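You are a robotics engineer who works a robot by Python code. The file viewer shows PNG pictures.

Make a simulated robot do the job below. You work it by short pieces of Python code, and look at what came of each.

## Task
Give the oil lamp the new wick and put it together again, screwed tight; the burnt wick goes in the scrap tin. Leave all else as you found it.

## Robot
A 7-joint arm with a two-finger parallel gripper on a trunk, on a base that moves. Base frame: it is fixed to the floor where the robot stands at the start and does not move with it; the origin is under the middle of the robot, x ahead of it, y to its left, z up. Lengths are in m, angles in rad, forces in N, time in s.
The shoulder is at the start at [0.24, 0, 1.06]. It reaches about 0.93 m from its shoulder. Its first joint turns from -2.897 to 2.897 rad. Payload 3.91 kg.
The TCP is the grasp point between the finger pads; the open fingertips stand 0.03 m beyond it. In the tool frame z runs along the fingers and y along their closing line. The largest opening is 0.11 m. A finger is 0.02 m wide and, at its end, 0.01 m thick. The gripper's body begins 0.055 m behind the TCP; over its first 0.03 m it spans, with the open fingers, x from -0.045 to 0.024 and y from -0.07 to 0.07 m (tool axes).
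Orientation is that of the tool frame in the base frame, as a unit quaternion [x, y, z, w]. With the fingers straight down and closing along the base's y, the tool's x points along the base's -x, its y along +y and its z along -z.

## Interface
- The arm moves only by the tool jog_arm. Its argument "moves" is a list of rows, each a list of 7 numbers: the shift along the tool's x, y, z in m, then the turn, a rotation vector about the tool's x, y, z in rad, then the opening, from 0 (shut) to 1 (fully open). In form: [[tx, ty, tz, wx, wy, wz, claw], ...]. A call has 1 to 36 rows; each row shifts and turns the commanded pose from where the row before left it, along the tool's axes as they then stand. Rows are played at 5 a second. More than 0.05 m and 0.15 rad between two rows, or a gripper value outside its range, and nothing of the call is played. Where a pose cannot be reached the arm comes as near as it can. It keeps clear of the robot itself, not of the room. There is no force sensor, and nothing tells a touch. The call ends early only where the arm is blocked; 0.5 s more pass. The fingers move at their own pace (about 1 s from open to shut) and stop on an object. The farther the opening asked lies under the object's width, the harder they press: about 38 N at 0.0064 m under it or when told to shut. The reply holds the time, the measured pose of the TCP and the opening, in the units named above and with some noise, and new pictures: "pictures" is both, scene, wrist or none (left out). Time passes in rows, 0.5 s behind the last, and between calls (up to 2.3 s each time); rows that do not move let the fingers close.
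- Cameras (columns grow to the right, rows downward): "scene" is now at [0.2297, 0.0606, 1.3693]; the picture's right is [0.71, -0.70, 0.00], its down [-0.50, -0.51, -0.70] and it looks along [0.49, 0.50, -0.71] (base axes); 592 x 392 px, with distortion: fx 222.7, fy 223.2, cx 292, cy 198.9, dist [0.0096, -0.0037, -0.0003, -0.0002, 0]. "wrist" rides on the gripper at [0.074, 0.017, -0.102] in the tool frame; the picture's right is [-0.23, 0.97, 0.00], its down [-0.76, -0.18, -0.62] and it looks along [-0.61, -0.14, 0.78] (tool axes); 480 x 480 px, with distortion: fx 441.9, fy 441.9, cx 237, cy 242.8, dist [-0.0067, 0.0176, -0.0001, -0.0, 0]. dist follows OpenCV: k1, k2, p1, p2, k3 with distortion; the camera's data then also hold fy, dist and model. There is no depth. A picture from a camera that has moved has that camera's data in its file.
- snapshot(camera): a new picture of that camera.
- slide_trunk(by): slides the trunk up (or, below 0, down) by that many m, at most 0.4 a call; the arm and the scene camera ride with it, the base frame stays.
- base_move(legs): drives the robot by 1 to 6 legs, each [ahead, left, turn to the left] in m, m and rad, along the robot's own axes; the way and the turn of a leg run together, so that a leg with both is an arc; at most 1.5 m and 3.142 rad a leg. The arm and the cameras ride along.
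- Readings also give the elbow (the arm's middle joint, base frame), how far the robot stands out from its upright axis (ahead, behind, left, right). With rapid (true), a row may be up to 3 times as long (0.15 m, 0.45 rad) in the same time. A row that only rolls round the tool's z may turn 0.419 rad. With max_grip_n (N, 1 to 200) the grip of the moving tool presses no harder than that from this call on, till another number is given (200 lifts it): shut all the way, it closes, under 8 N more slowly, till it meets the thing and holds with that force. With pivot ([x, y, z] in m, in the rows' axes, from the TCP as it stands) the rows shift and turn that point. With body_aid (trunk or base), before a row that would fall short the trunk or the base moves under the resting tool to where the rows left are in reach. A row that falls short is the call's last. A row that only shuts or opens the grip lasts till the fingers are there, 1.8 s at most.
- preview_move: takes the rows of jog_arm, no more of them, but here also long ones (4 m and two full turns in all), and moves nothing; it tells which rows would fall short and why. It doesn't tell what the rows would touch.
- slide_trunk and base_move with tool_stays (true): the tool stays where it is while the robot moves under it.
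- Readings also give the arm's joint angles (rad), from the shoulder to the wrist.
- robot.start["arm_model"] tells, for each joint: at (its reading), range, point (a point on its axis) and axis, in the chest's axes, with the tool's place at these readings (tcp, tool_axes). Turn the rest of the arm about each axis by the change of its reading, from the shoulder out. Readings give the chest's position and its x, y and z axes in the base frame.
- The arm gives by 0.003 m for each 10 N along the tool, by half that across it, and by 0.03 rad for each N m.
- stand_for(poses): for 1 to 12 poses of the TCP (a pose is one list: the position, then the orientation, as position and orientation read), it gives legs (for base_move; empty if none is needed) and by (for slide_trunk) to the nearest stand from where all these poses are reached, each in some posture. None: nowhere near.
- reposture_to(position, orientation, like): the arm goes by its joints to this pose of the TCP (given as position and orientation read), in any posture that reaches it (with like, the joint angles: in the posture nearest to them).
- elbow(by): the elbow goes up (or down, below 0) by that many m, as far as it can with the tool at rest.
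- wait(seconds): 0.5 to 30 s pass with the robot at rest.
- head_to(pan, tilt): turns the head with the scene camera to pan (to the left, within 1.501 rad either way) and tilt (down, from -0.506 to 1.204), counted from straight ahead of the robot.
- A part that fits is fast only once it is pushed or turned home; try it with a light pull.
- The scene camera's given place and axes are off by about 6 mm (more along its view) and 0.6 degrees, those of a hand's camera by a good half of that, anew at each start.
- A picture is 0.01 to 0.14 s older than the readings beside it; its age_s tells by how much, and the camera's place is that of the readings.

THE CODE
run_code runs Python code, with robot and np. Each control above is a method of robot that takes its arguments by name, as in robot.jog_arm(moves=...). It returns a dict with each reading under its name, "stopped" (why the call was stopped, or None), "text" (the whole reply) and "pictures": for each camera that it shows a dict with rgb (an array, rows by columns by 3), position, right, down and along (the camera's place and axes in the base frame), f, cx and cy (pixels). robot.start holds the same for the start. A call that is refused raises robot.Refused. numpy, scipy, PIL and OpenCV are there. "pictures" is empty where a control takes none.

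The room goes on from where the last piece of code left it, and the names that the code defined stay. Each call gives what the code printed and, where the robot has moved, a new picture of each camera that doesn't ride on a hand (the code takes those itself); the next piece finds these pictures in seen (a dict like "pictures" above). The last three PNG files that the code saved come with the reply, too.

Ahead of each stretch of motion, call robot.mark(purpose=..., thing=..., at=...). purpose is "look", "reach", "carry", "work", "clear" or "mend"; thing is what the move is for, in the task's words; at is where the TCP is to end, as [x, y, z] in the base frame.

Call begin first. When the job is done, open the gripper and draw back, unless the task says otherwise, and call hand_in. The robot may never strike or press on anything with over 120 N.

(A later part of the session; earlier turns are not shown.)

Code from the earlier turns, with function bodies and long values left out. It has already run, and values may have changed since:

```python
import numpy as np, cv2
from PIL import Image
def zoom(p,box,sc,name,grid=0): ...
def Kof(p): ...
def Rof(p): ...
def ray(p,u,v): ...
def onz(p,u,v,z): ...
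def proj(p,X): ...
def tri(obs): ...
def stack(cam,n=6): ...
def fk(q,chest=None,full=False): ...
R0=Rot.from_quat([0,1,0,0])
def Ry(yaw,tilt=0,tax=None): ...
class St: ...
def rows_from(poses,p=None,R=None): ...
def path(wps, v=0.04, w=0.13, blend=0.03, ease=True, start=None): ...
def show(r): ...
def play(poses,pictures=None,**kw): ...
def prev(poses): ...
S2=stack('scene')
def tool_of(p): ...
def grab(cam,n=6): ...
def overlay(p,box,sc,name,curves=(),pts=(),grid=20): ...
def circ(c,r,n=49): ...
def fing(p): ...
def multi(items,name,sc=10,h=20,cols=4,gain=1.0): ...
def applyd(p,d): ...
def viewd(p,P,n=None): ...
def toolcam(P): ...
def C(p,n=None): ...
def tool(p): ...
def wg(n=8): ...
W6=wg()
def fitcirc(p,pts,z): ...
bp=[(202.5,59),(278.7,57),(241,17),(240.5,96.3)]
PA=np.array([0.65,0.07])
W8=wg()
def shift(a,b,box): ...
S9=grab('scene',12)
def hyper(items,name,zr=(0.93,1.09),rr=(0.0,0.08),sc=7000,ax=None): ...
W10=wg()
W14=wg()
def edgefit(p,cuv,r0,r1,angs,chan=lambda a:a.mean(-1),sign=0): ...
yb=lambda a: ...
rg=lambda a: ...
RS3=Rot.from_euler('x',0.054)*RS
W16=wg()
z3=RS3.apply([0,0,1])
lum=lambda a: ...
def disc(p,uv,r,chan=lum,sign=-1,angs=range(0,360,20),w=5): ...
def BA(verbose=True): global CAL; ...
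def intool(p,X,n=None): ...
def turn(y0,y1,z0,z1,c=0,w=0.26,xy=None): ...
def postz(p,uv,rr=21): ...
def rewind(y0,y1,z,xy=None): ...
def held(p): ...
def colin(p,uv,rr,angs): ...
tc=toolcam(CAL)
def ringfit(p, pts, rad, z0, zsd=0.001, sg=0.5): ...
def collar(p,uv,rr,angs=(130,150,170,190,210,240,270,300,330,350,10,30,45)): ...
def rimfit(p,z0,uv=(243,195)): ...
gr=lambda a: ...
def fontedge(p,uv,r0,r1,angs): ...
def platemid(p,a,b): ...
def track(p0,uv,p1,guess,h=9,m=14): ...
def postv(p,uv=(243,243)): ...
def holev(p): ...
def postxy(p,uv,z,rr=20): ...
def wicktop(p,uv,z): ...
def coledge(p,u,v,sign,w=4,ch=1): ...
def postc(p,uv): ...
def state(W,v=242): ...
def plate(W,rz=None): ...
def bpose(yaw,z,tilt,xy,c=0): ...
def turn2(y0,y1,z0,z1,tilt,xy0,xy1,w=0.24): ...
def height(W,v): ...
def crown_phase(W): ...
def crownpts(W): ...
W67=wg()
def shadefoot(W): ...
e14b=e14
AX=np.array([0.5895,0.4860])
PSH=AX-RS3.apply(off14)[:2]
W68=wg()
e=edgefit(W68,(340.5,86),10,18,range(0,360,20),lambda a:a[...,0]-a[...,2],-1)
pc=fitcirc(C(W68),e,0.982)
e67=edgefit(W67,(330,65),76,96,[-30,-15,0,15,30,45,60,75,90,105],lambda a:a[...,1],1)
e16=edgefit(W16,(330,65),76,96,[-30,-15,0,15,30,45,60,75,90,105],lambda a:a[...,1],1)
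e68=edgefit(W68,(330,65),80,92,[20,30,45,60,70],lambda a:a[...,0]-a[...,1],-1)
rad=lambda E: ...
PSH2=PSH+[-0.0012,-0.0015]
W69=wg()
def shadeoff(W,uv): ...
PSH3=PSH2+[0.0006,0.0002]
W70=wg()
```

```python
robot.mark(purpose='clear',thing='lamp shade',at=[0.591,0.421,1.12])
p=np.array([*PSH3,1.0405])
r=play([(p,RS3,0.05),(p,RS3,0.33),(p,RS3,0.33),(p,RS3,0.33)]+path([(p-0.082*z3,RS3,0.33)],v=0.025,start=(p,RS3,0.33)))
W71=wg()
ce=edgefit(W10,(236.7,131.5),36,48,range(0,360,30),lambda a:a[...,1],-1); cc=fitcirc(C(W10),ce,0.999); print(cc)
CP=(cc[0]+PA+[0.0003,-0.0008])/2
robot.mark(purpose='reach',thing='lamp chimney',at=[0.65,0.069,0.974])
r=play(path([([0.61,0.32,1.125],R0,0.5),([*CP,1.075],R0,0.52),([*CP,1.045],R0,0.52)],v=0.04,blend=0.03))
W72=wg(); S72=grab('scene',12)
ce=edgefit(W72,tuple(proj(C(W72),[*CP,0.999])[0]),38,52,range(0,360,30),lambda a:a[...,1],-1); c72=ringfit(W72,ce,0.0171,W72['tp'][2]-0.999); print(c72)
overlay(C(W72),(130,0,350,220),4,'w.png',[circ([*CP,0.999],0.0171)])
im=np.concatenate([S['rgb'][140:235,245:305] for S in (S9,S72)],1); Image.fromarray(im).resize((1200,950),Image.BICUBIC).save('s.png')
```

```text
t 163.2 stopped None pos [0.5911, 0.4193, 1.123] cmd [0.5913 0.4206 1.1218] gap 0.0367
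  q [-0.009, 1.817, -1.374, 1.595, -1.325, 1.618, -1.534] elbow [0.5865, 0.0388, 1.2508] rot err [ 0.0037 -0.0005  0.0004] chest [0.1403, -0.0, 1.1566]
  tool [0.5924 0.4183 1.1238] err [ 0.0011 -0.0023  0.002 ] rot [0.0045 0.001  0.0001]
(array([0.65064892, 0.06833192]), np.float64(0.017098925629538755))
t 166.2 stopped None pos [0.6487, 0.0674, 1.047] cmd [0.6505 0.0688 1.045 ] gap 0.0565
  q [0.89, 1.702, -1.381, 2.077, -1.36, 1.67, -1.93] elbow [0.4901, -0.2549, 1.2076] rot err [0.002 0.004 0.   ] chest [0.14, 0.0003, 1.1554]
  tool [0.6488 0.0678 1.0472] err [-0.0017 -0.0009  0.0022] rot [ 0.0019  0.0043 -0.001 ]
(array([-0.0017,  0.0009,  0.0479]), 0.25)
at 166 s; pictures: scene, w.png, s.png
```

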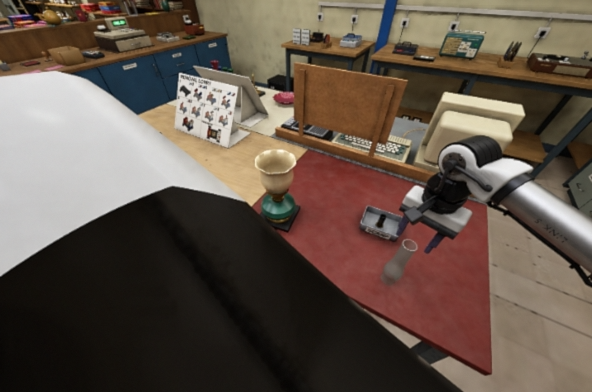

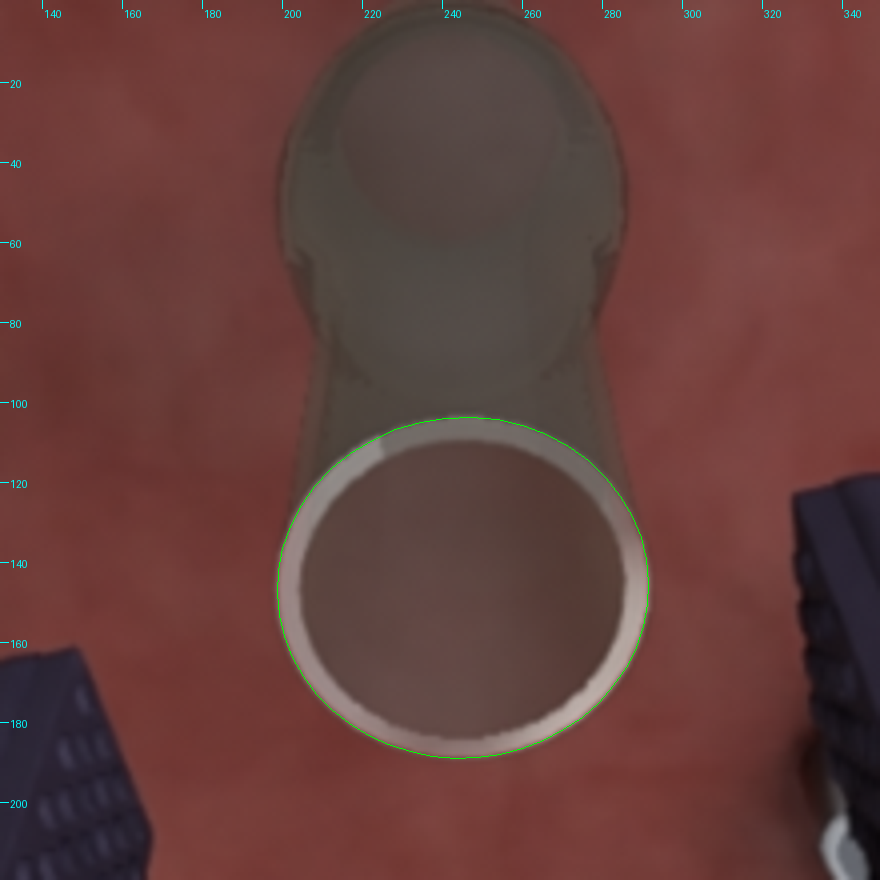

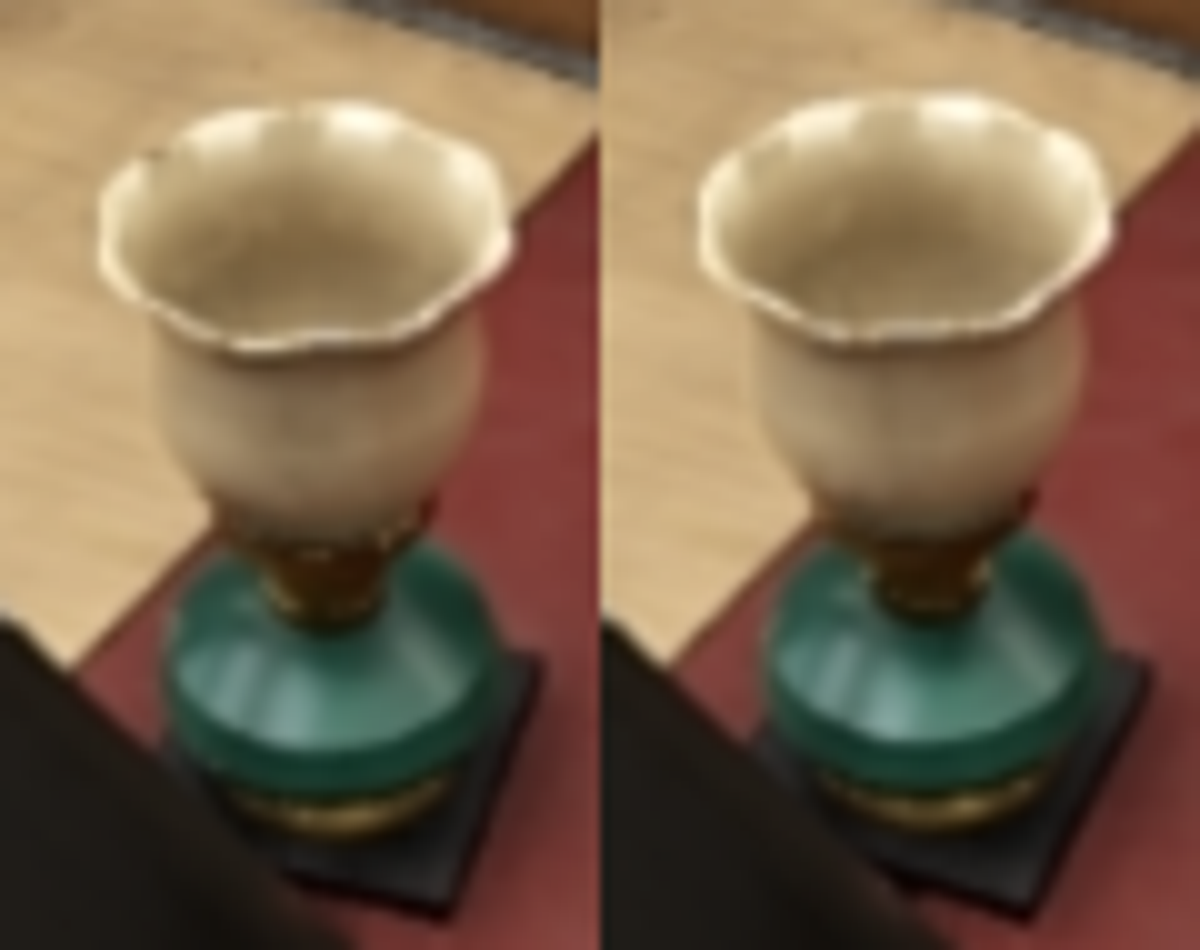

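```python
CP2=CP+[0.001,0.0005]
p=np.array([*CP2,0.973])
r=play(path([(p,R0,0.44)],v=0.025)+[(p,R0,0.36),(p,R0,0),(p,R0,0),(p,R0,0),(p,R0,0)],max_grip_n=15)
W73=wg()
print(shift(W8,W73,(205,215,285,255)),shift(W8,W73,(200,12,280,100)))
im=np.concatenate([W['rgb'][0:330,150:340] for W in (W8,W73)],1); Image.fromarray(im).resize((1140,990),Image.BICUBIC).save('w.png')
```

```text
t 169.9 stopped None pos [0.6501, 0.069, 0.9738] cmd [0.6515 0.0693 0.973 ] gap 0.0353
  q [0.89, 1.616, -1.534, 2.107, -1.511, 1.576, -1.923] elbow [0.4933, -0.256, 1.1732] rot err [ 0.006  0.    -0.002] chest [0.14, 0.0003, 1.1554]
  tool [0.6508 0.0691 0.9733] err [-0.0006 -0.0001  0.0003] rot [0.0072 0.0012 0.0001]
(np.float32(2.03), np.float32(-1.32), 0.98) (np.float32(-2.84), np.float32(-0.47), 0.897)
at 170 s; pictures: scene, w.png
```

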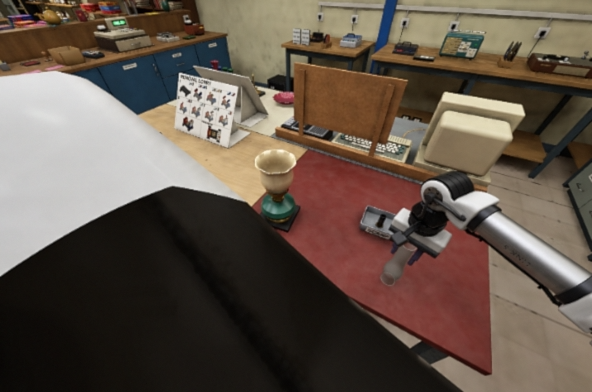

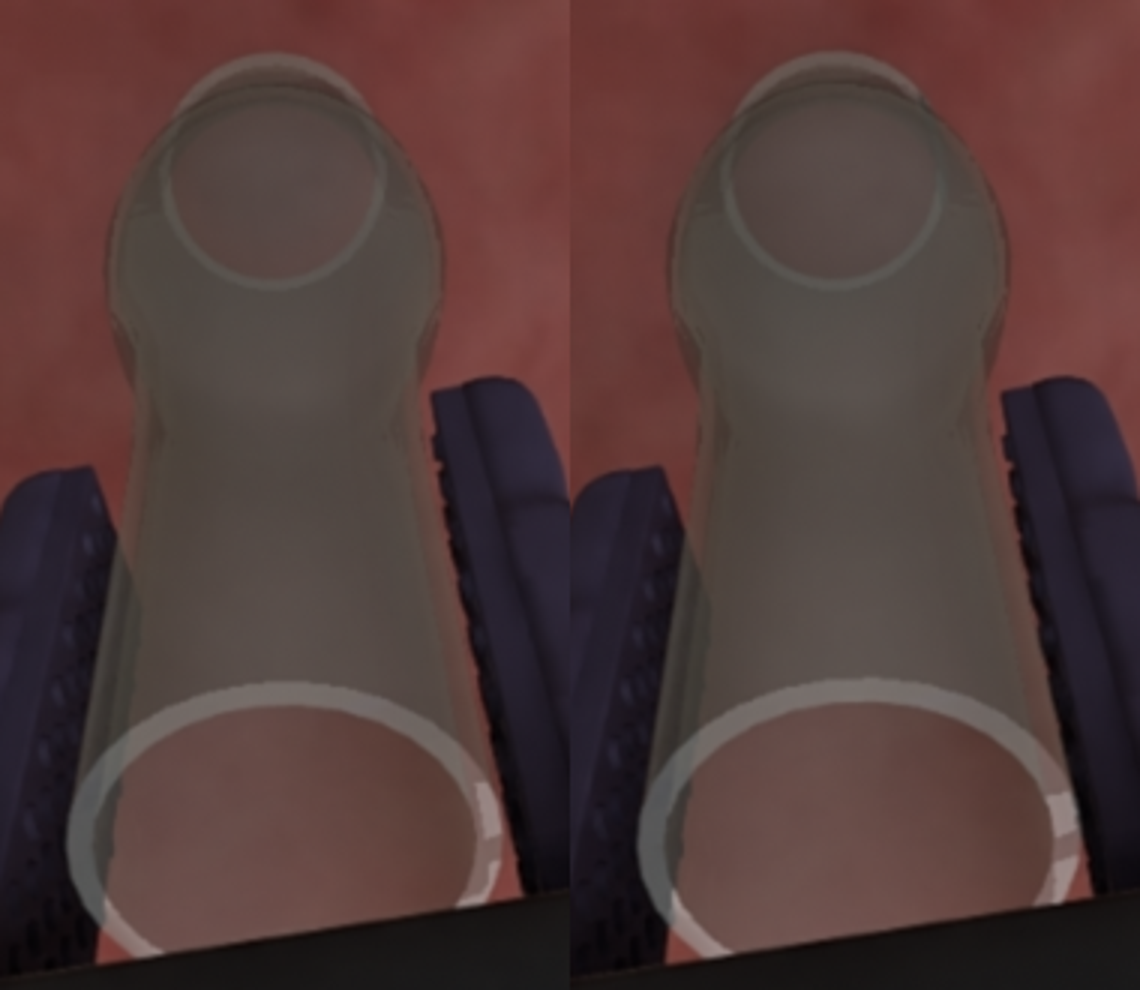

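```python
robot.mark(purpose='carry',thing='lamp chimney',at=[0.5895,0.486,1.113])
AC=np.array([0.5888,0.4857])
ps=path([([*CP2,1.06],R0,0),([0.608,0.35,1.252],R0,0),([*AC,1.252],R0,0)],v=0.04,blend=0.04)
prev(ps)
ps+=path([([*AC,1.148],R0,0)],v=0.025,start=ps[-1])
r=play(ps)
W74=wg()
zoom(W74,(170,0,310,130),8,'w.png',10)
zoom(W74,(0,0,480,360),2,'w2.png',20)
```

```text
every row is in reach
t 174.7 stopped None pos [0.5896, 0.4851, 1.148] cmd [0.5888 0.4857 1.148 ] gap 0.0353
  q [-0.298, 1.929, -1.524, 1.222, -1.244, 1.731, -1.585] elbow [0.5507, 0.1314, 1.2824] rot err [0.    0.002 0.   ] chest [0.1401, 0.0003, 1.1554]
  tool [0.5901 0.4853 1.1469] err [ 0.0013 -0.0004 -0.0011] rot [ 0.0008  0.0023 -0.    ]
at 175 s; pictures: scene, w.png, w2.png
```

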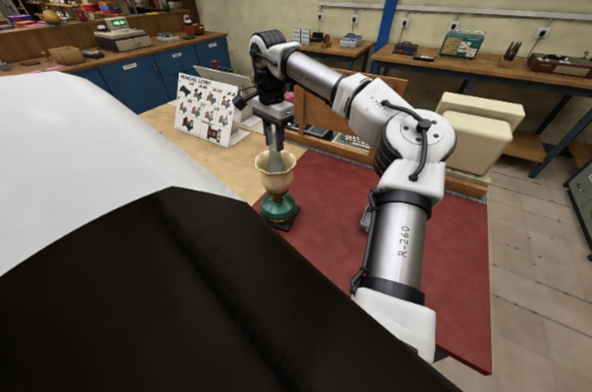

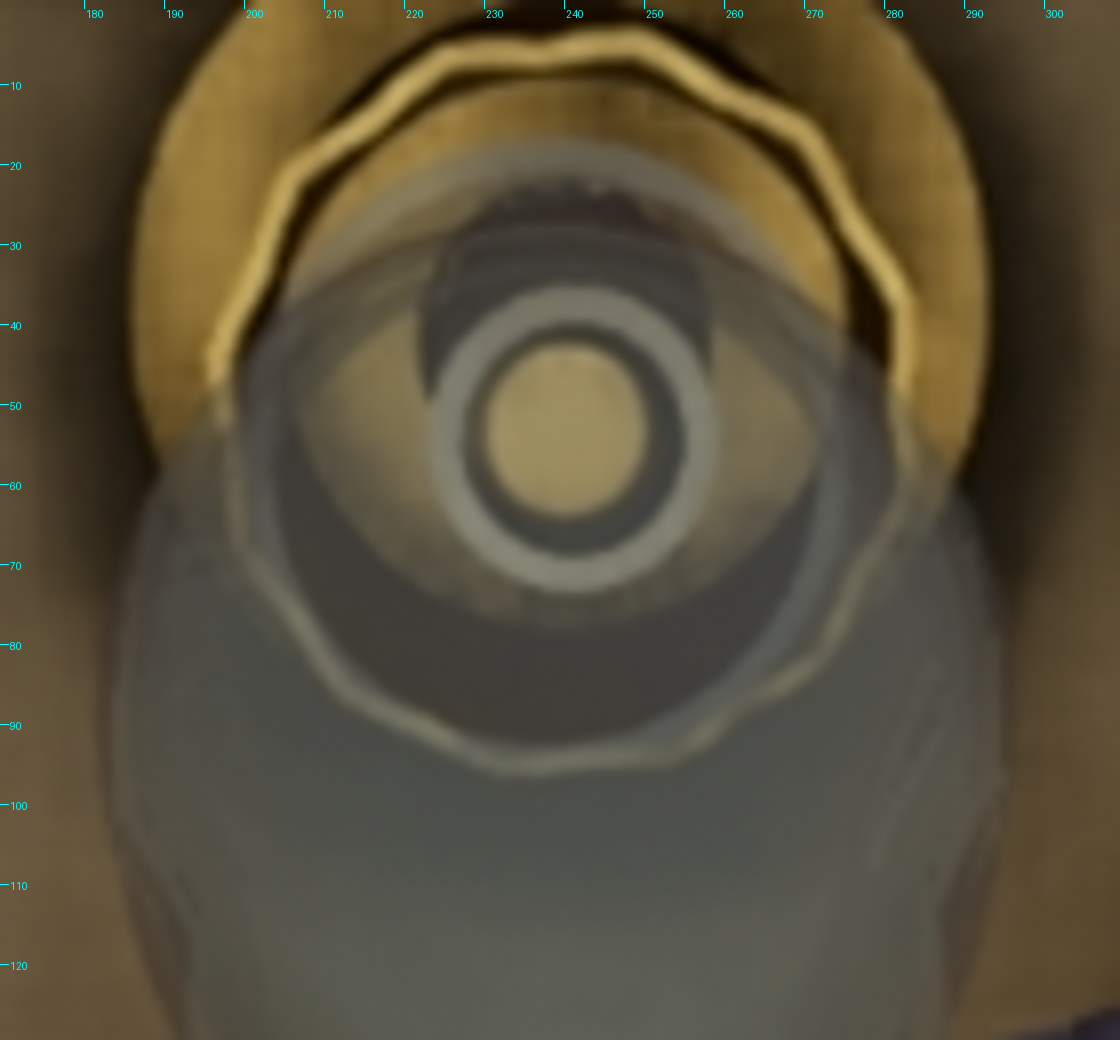

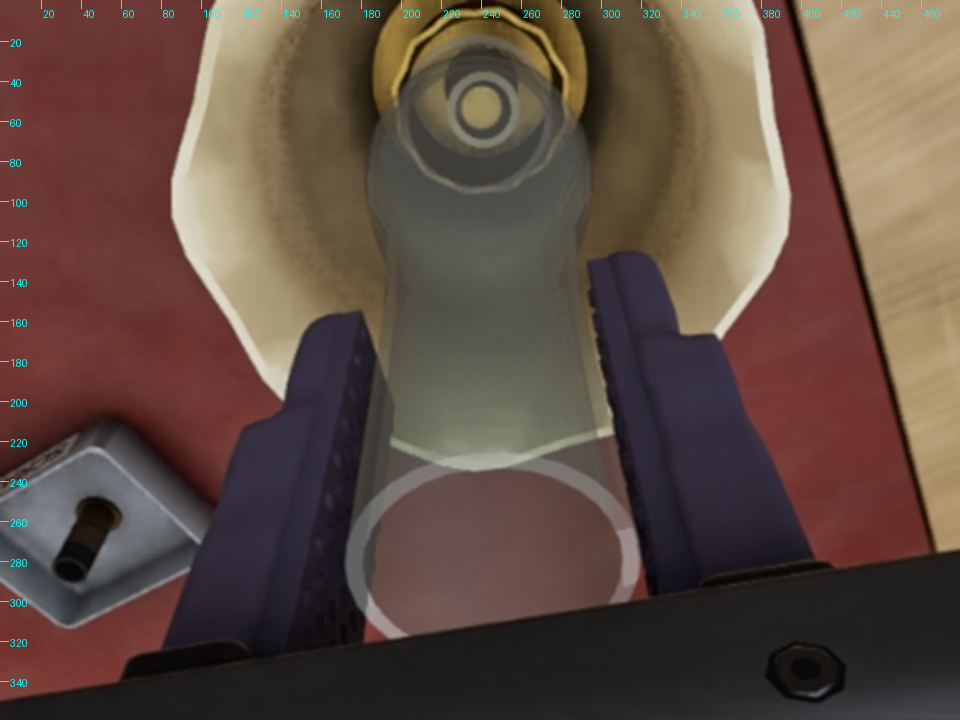

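```python
zt=(W74['tp'][2]+r['position'][2])/2
post_t=onz(tc,240.1,53.2,zt-0.982)
foot=fitcirc(tc,np.array(bp)+[-2.8,-0.5],0.1534); print(post_t,foot)
d=R0.apply([post_t[0]-foot[0][0],post_t[1]-foot[0][1],0]); print(d)
AC2=AC+0.8*d[:2]
r=play([([*AC2,z],R0,0) for z in (1.146,1.142,1.137,1.132,1.127)])
W75=wg()
zoom(W75,(170,0,310,130),8,'w.png',10)
print(shift(W74,W75,(205,215,285,255)))
```

```text
[ 1.00592154e-04 -9.82655464e-05  1.65468641e-01] (array([ 0.00100993, -0.00126985]), np.float64(0.02098767247973366))
[0.00090934 0.00117158 0.        ]
t 176.2 stopped None pos [0.5896, 0.4877, 1.1281] cmd [0.5895 0.4866 1.127 ] gap 0.0353
  q [-0.29, 1.906, -1.538, 1.251, -1.262, 1.702, -1.573] elbow [0.5517, 0.1308, 1.274] rot err [ 0.     0.    -0.002] chest [0.14, 0.0004, 1.1554]
  tool [0.589  0.4875 1.1274] err [-0.0006  0.0008  0.0004] rot [ 0.0038  0.0017 -0.0003]
(np.float32(1.5), 12, 0.32)
at 176 s; pictures: scene, w.png
```

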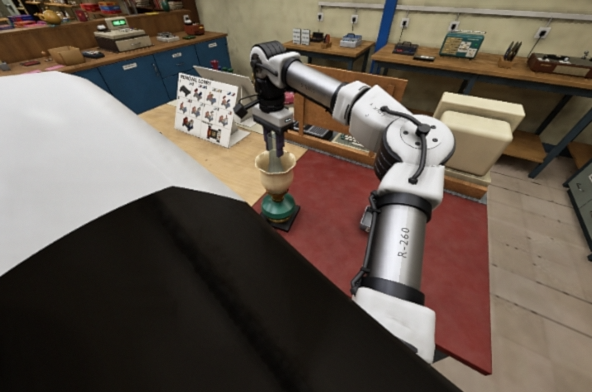

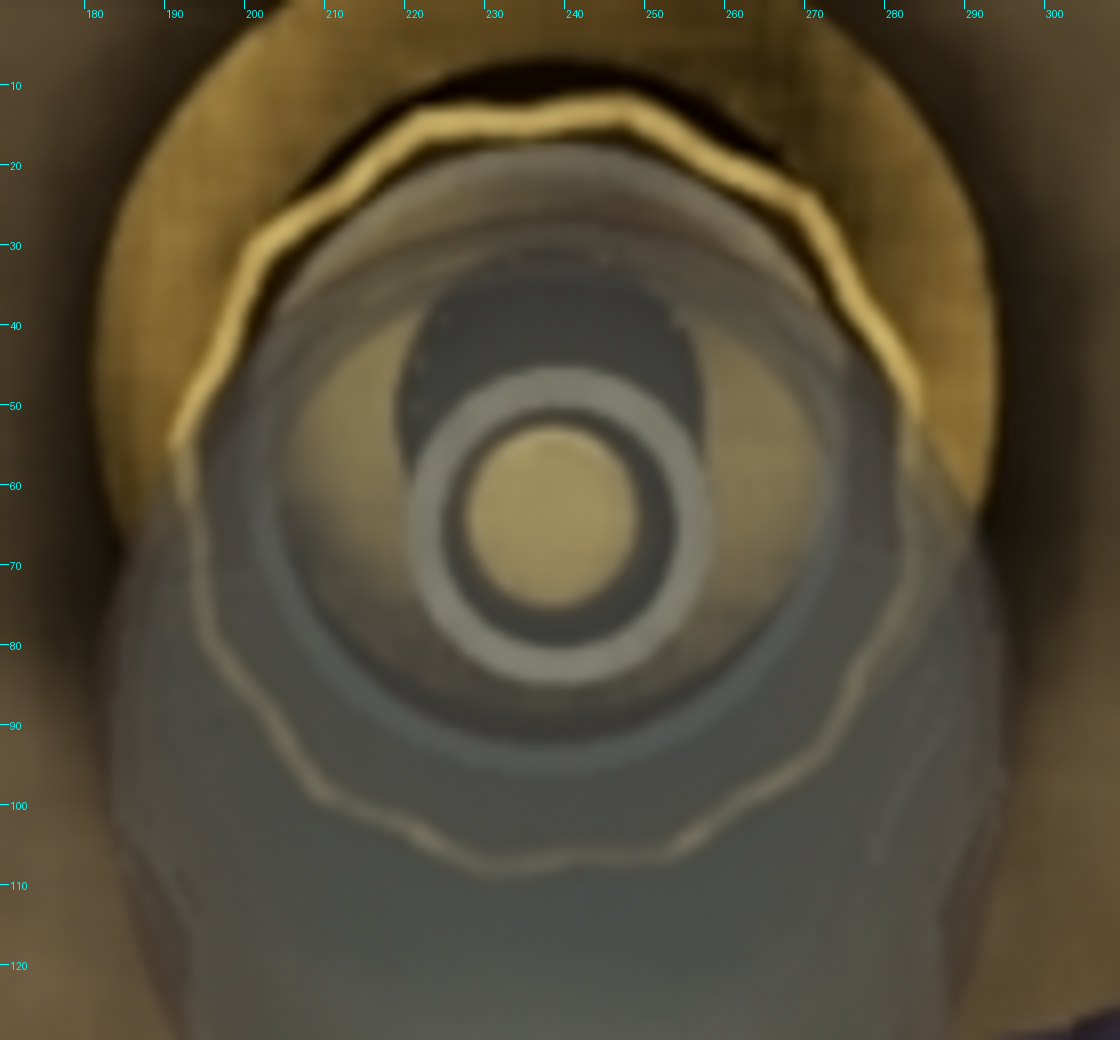

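```python
r=play([([*AC2,z],R0,0) for z in (1.124,1.119,1.115,1.112,1.1095)])
W76=wg()
im=np.concatenate([W['rgb'][0:330,150:340] for W in (W6,W76)],1); Image.fromarray(im).resize((1140,990),Image.BICUBIC).save('w.png')
```

```text
t 177.6 stopped None pos [0.5897, 0.4873, 1.1136] cmd [0.5895 0.4866 1.1095] gap 0.0353
  q [-0.281, 1.901, -1.567, 1.276, -1.257, 1.663, -1.567] elbow [0.5574, 0.1294, 1.2713] rot err [0.004 0.    0.   ] chest [0.14, -0.0014, 1.1539]
  tool [0.5905 0.4861 1.1131] err [ 0.001  -0.0005  0.0036] rot [ 0.0058 -0.0007 -0.0007]
at 178 s; pictures: scene, w.png
```

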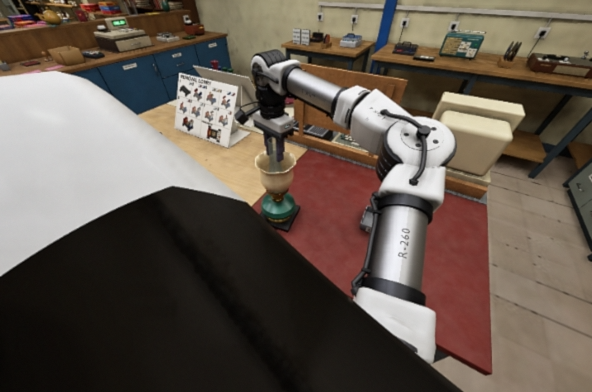

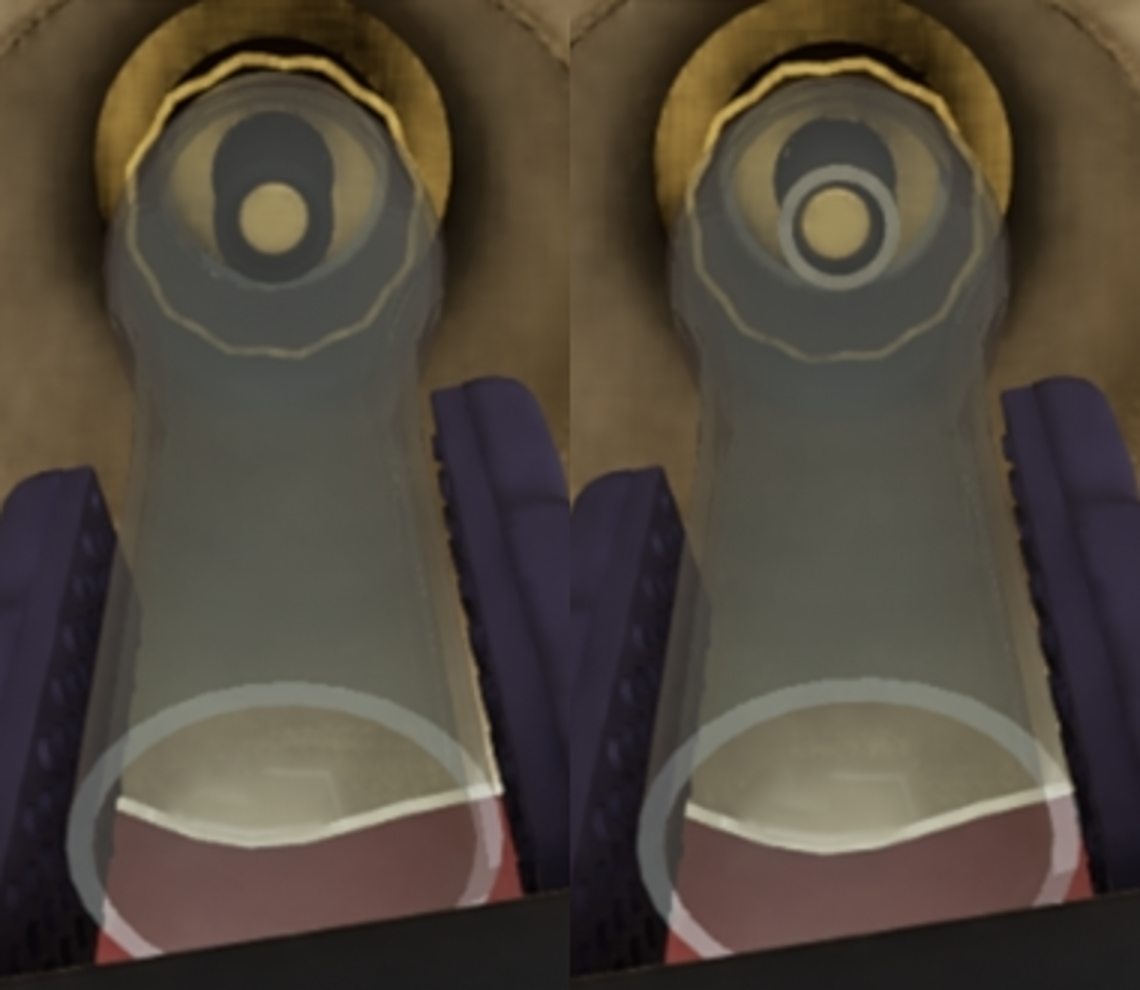

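```python
robot.mark(purpose='clear',thing='lamp chimney',at=[0.47,0.45,1.23])
p=np.array([*AC2,1.112])
r=play([(p,R0,0.25),(p,R0,0.55),(p,R0,0.55),(p,R0,0.55)]+path([([*AC2,1.205],R0,0.6),([0.47,0.45,1.23],R0,1.0)],v=0.035,blend=0.02,start=(p,R0,0.55)))
W77=wg(); S77=grab('scene',12)
overlay(C(W77),(0,0,480,360),3,'w.png',[circ([*AX,1.138],0.0171)])
im=np.concatenate([S['rgb'][130:265,245:325] for S in (S2,S77)],1); Image.fromarray(im).resize((1120,945),Image.BICUBIC).save('s.png')
```

```text
t 180.8 stopped None pos [0.4675, 0.4517, 1.23] cmd [0.47 0.45 1.23] gap 0.11
  q [-0.255, 2.059, -1.339, 1.484, -1.089, 1.82, -1.283] elbow [0.5337, 0.1139, 1.3315] rot err [-0.006 -0.002 -0.002] chest [0.1399, -0.0004, 1.1556]
  tool [0.4681 0.4507 1.2304] err [-0.0019  0.0007  0.0004] rot [-0.0034 -0.0012  0.0005]
at 181 s; pictures: scene, w.png, s.png
```

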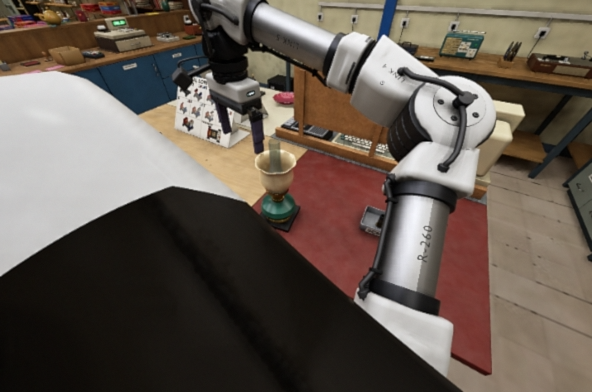

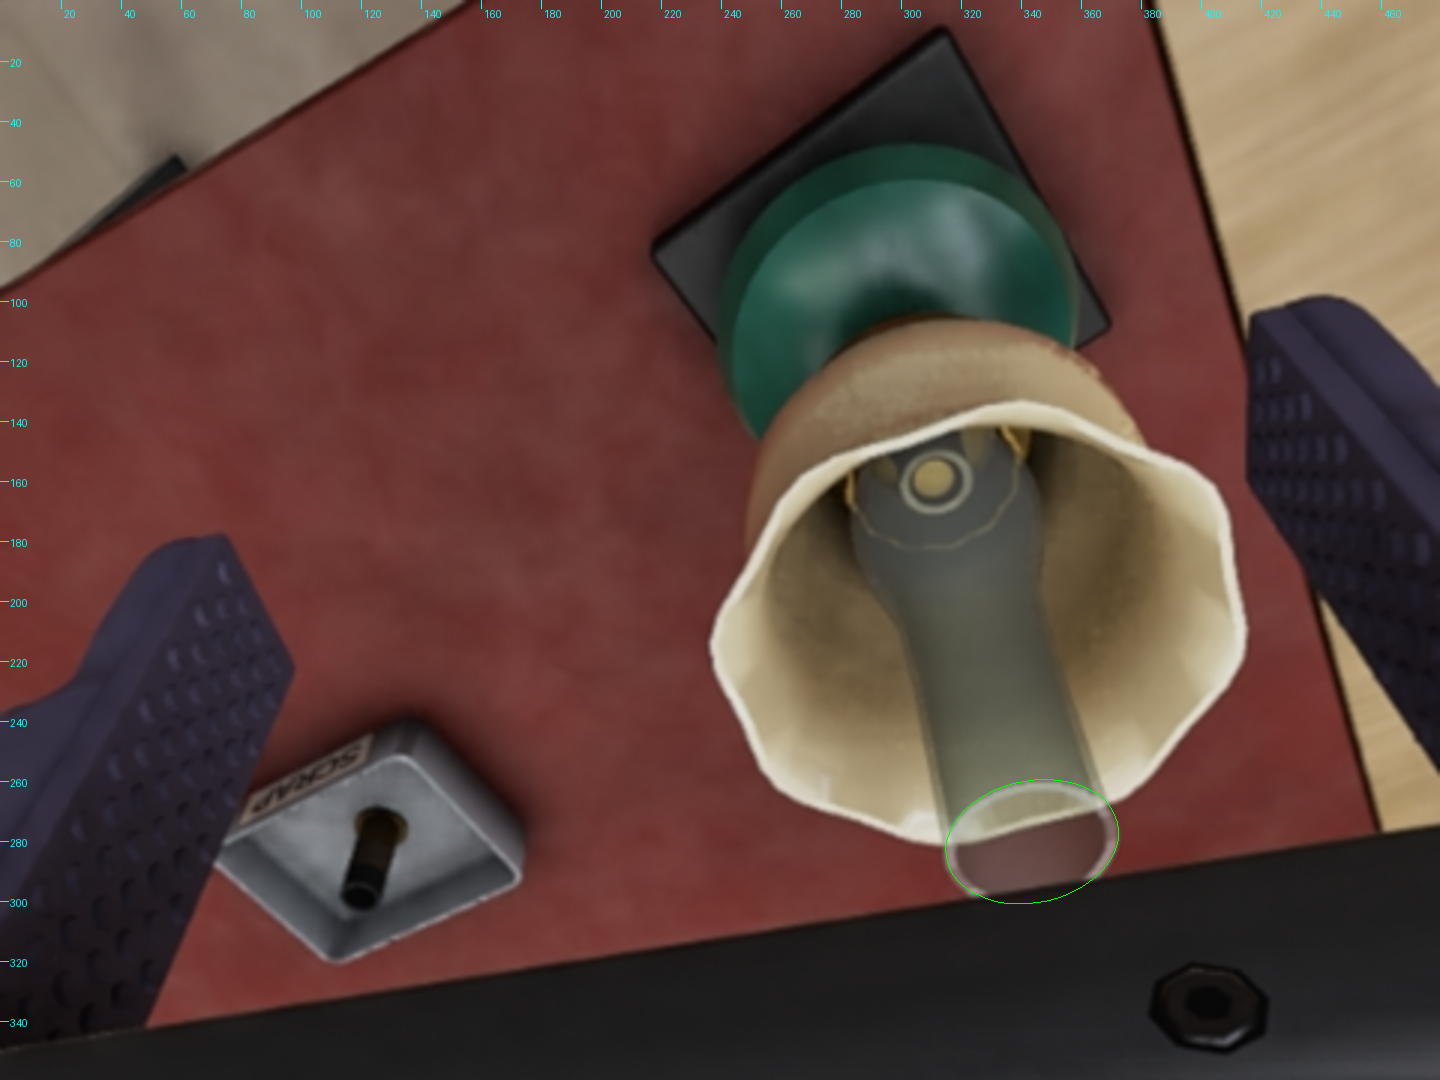

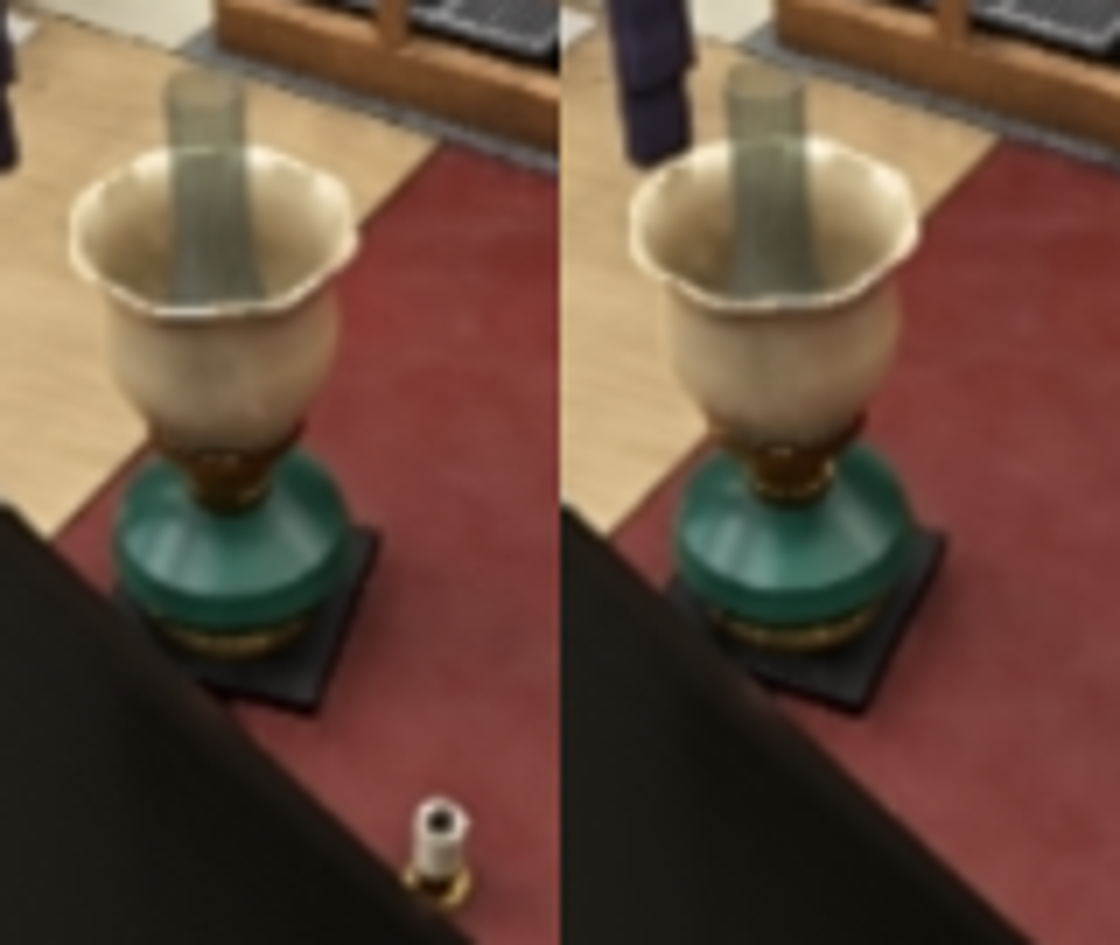

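Request:
hand_in()

```text
Handed in.
```

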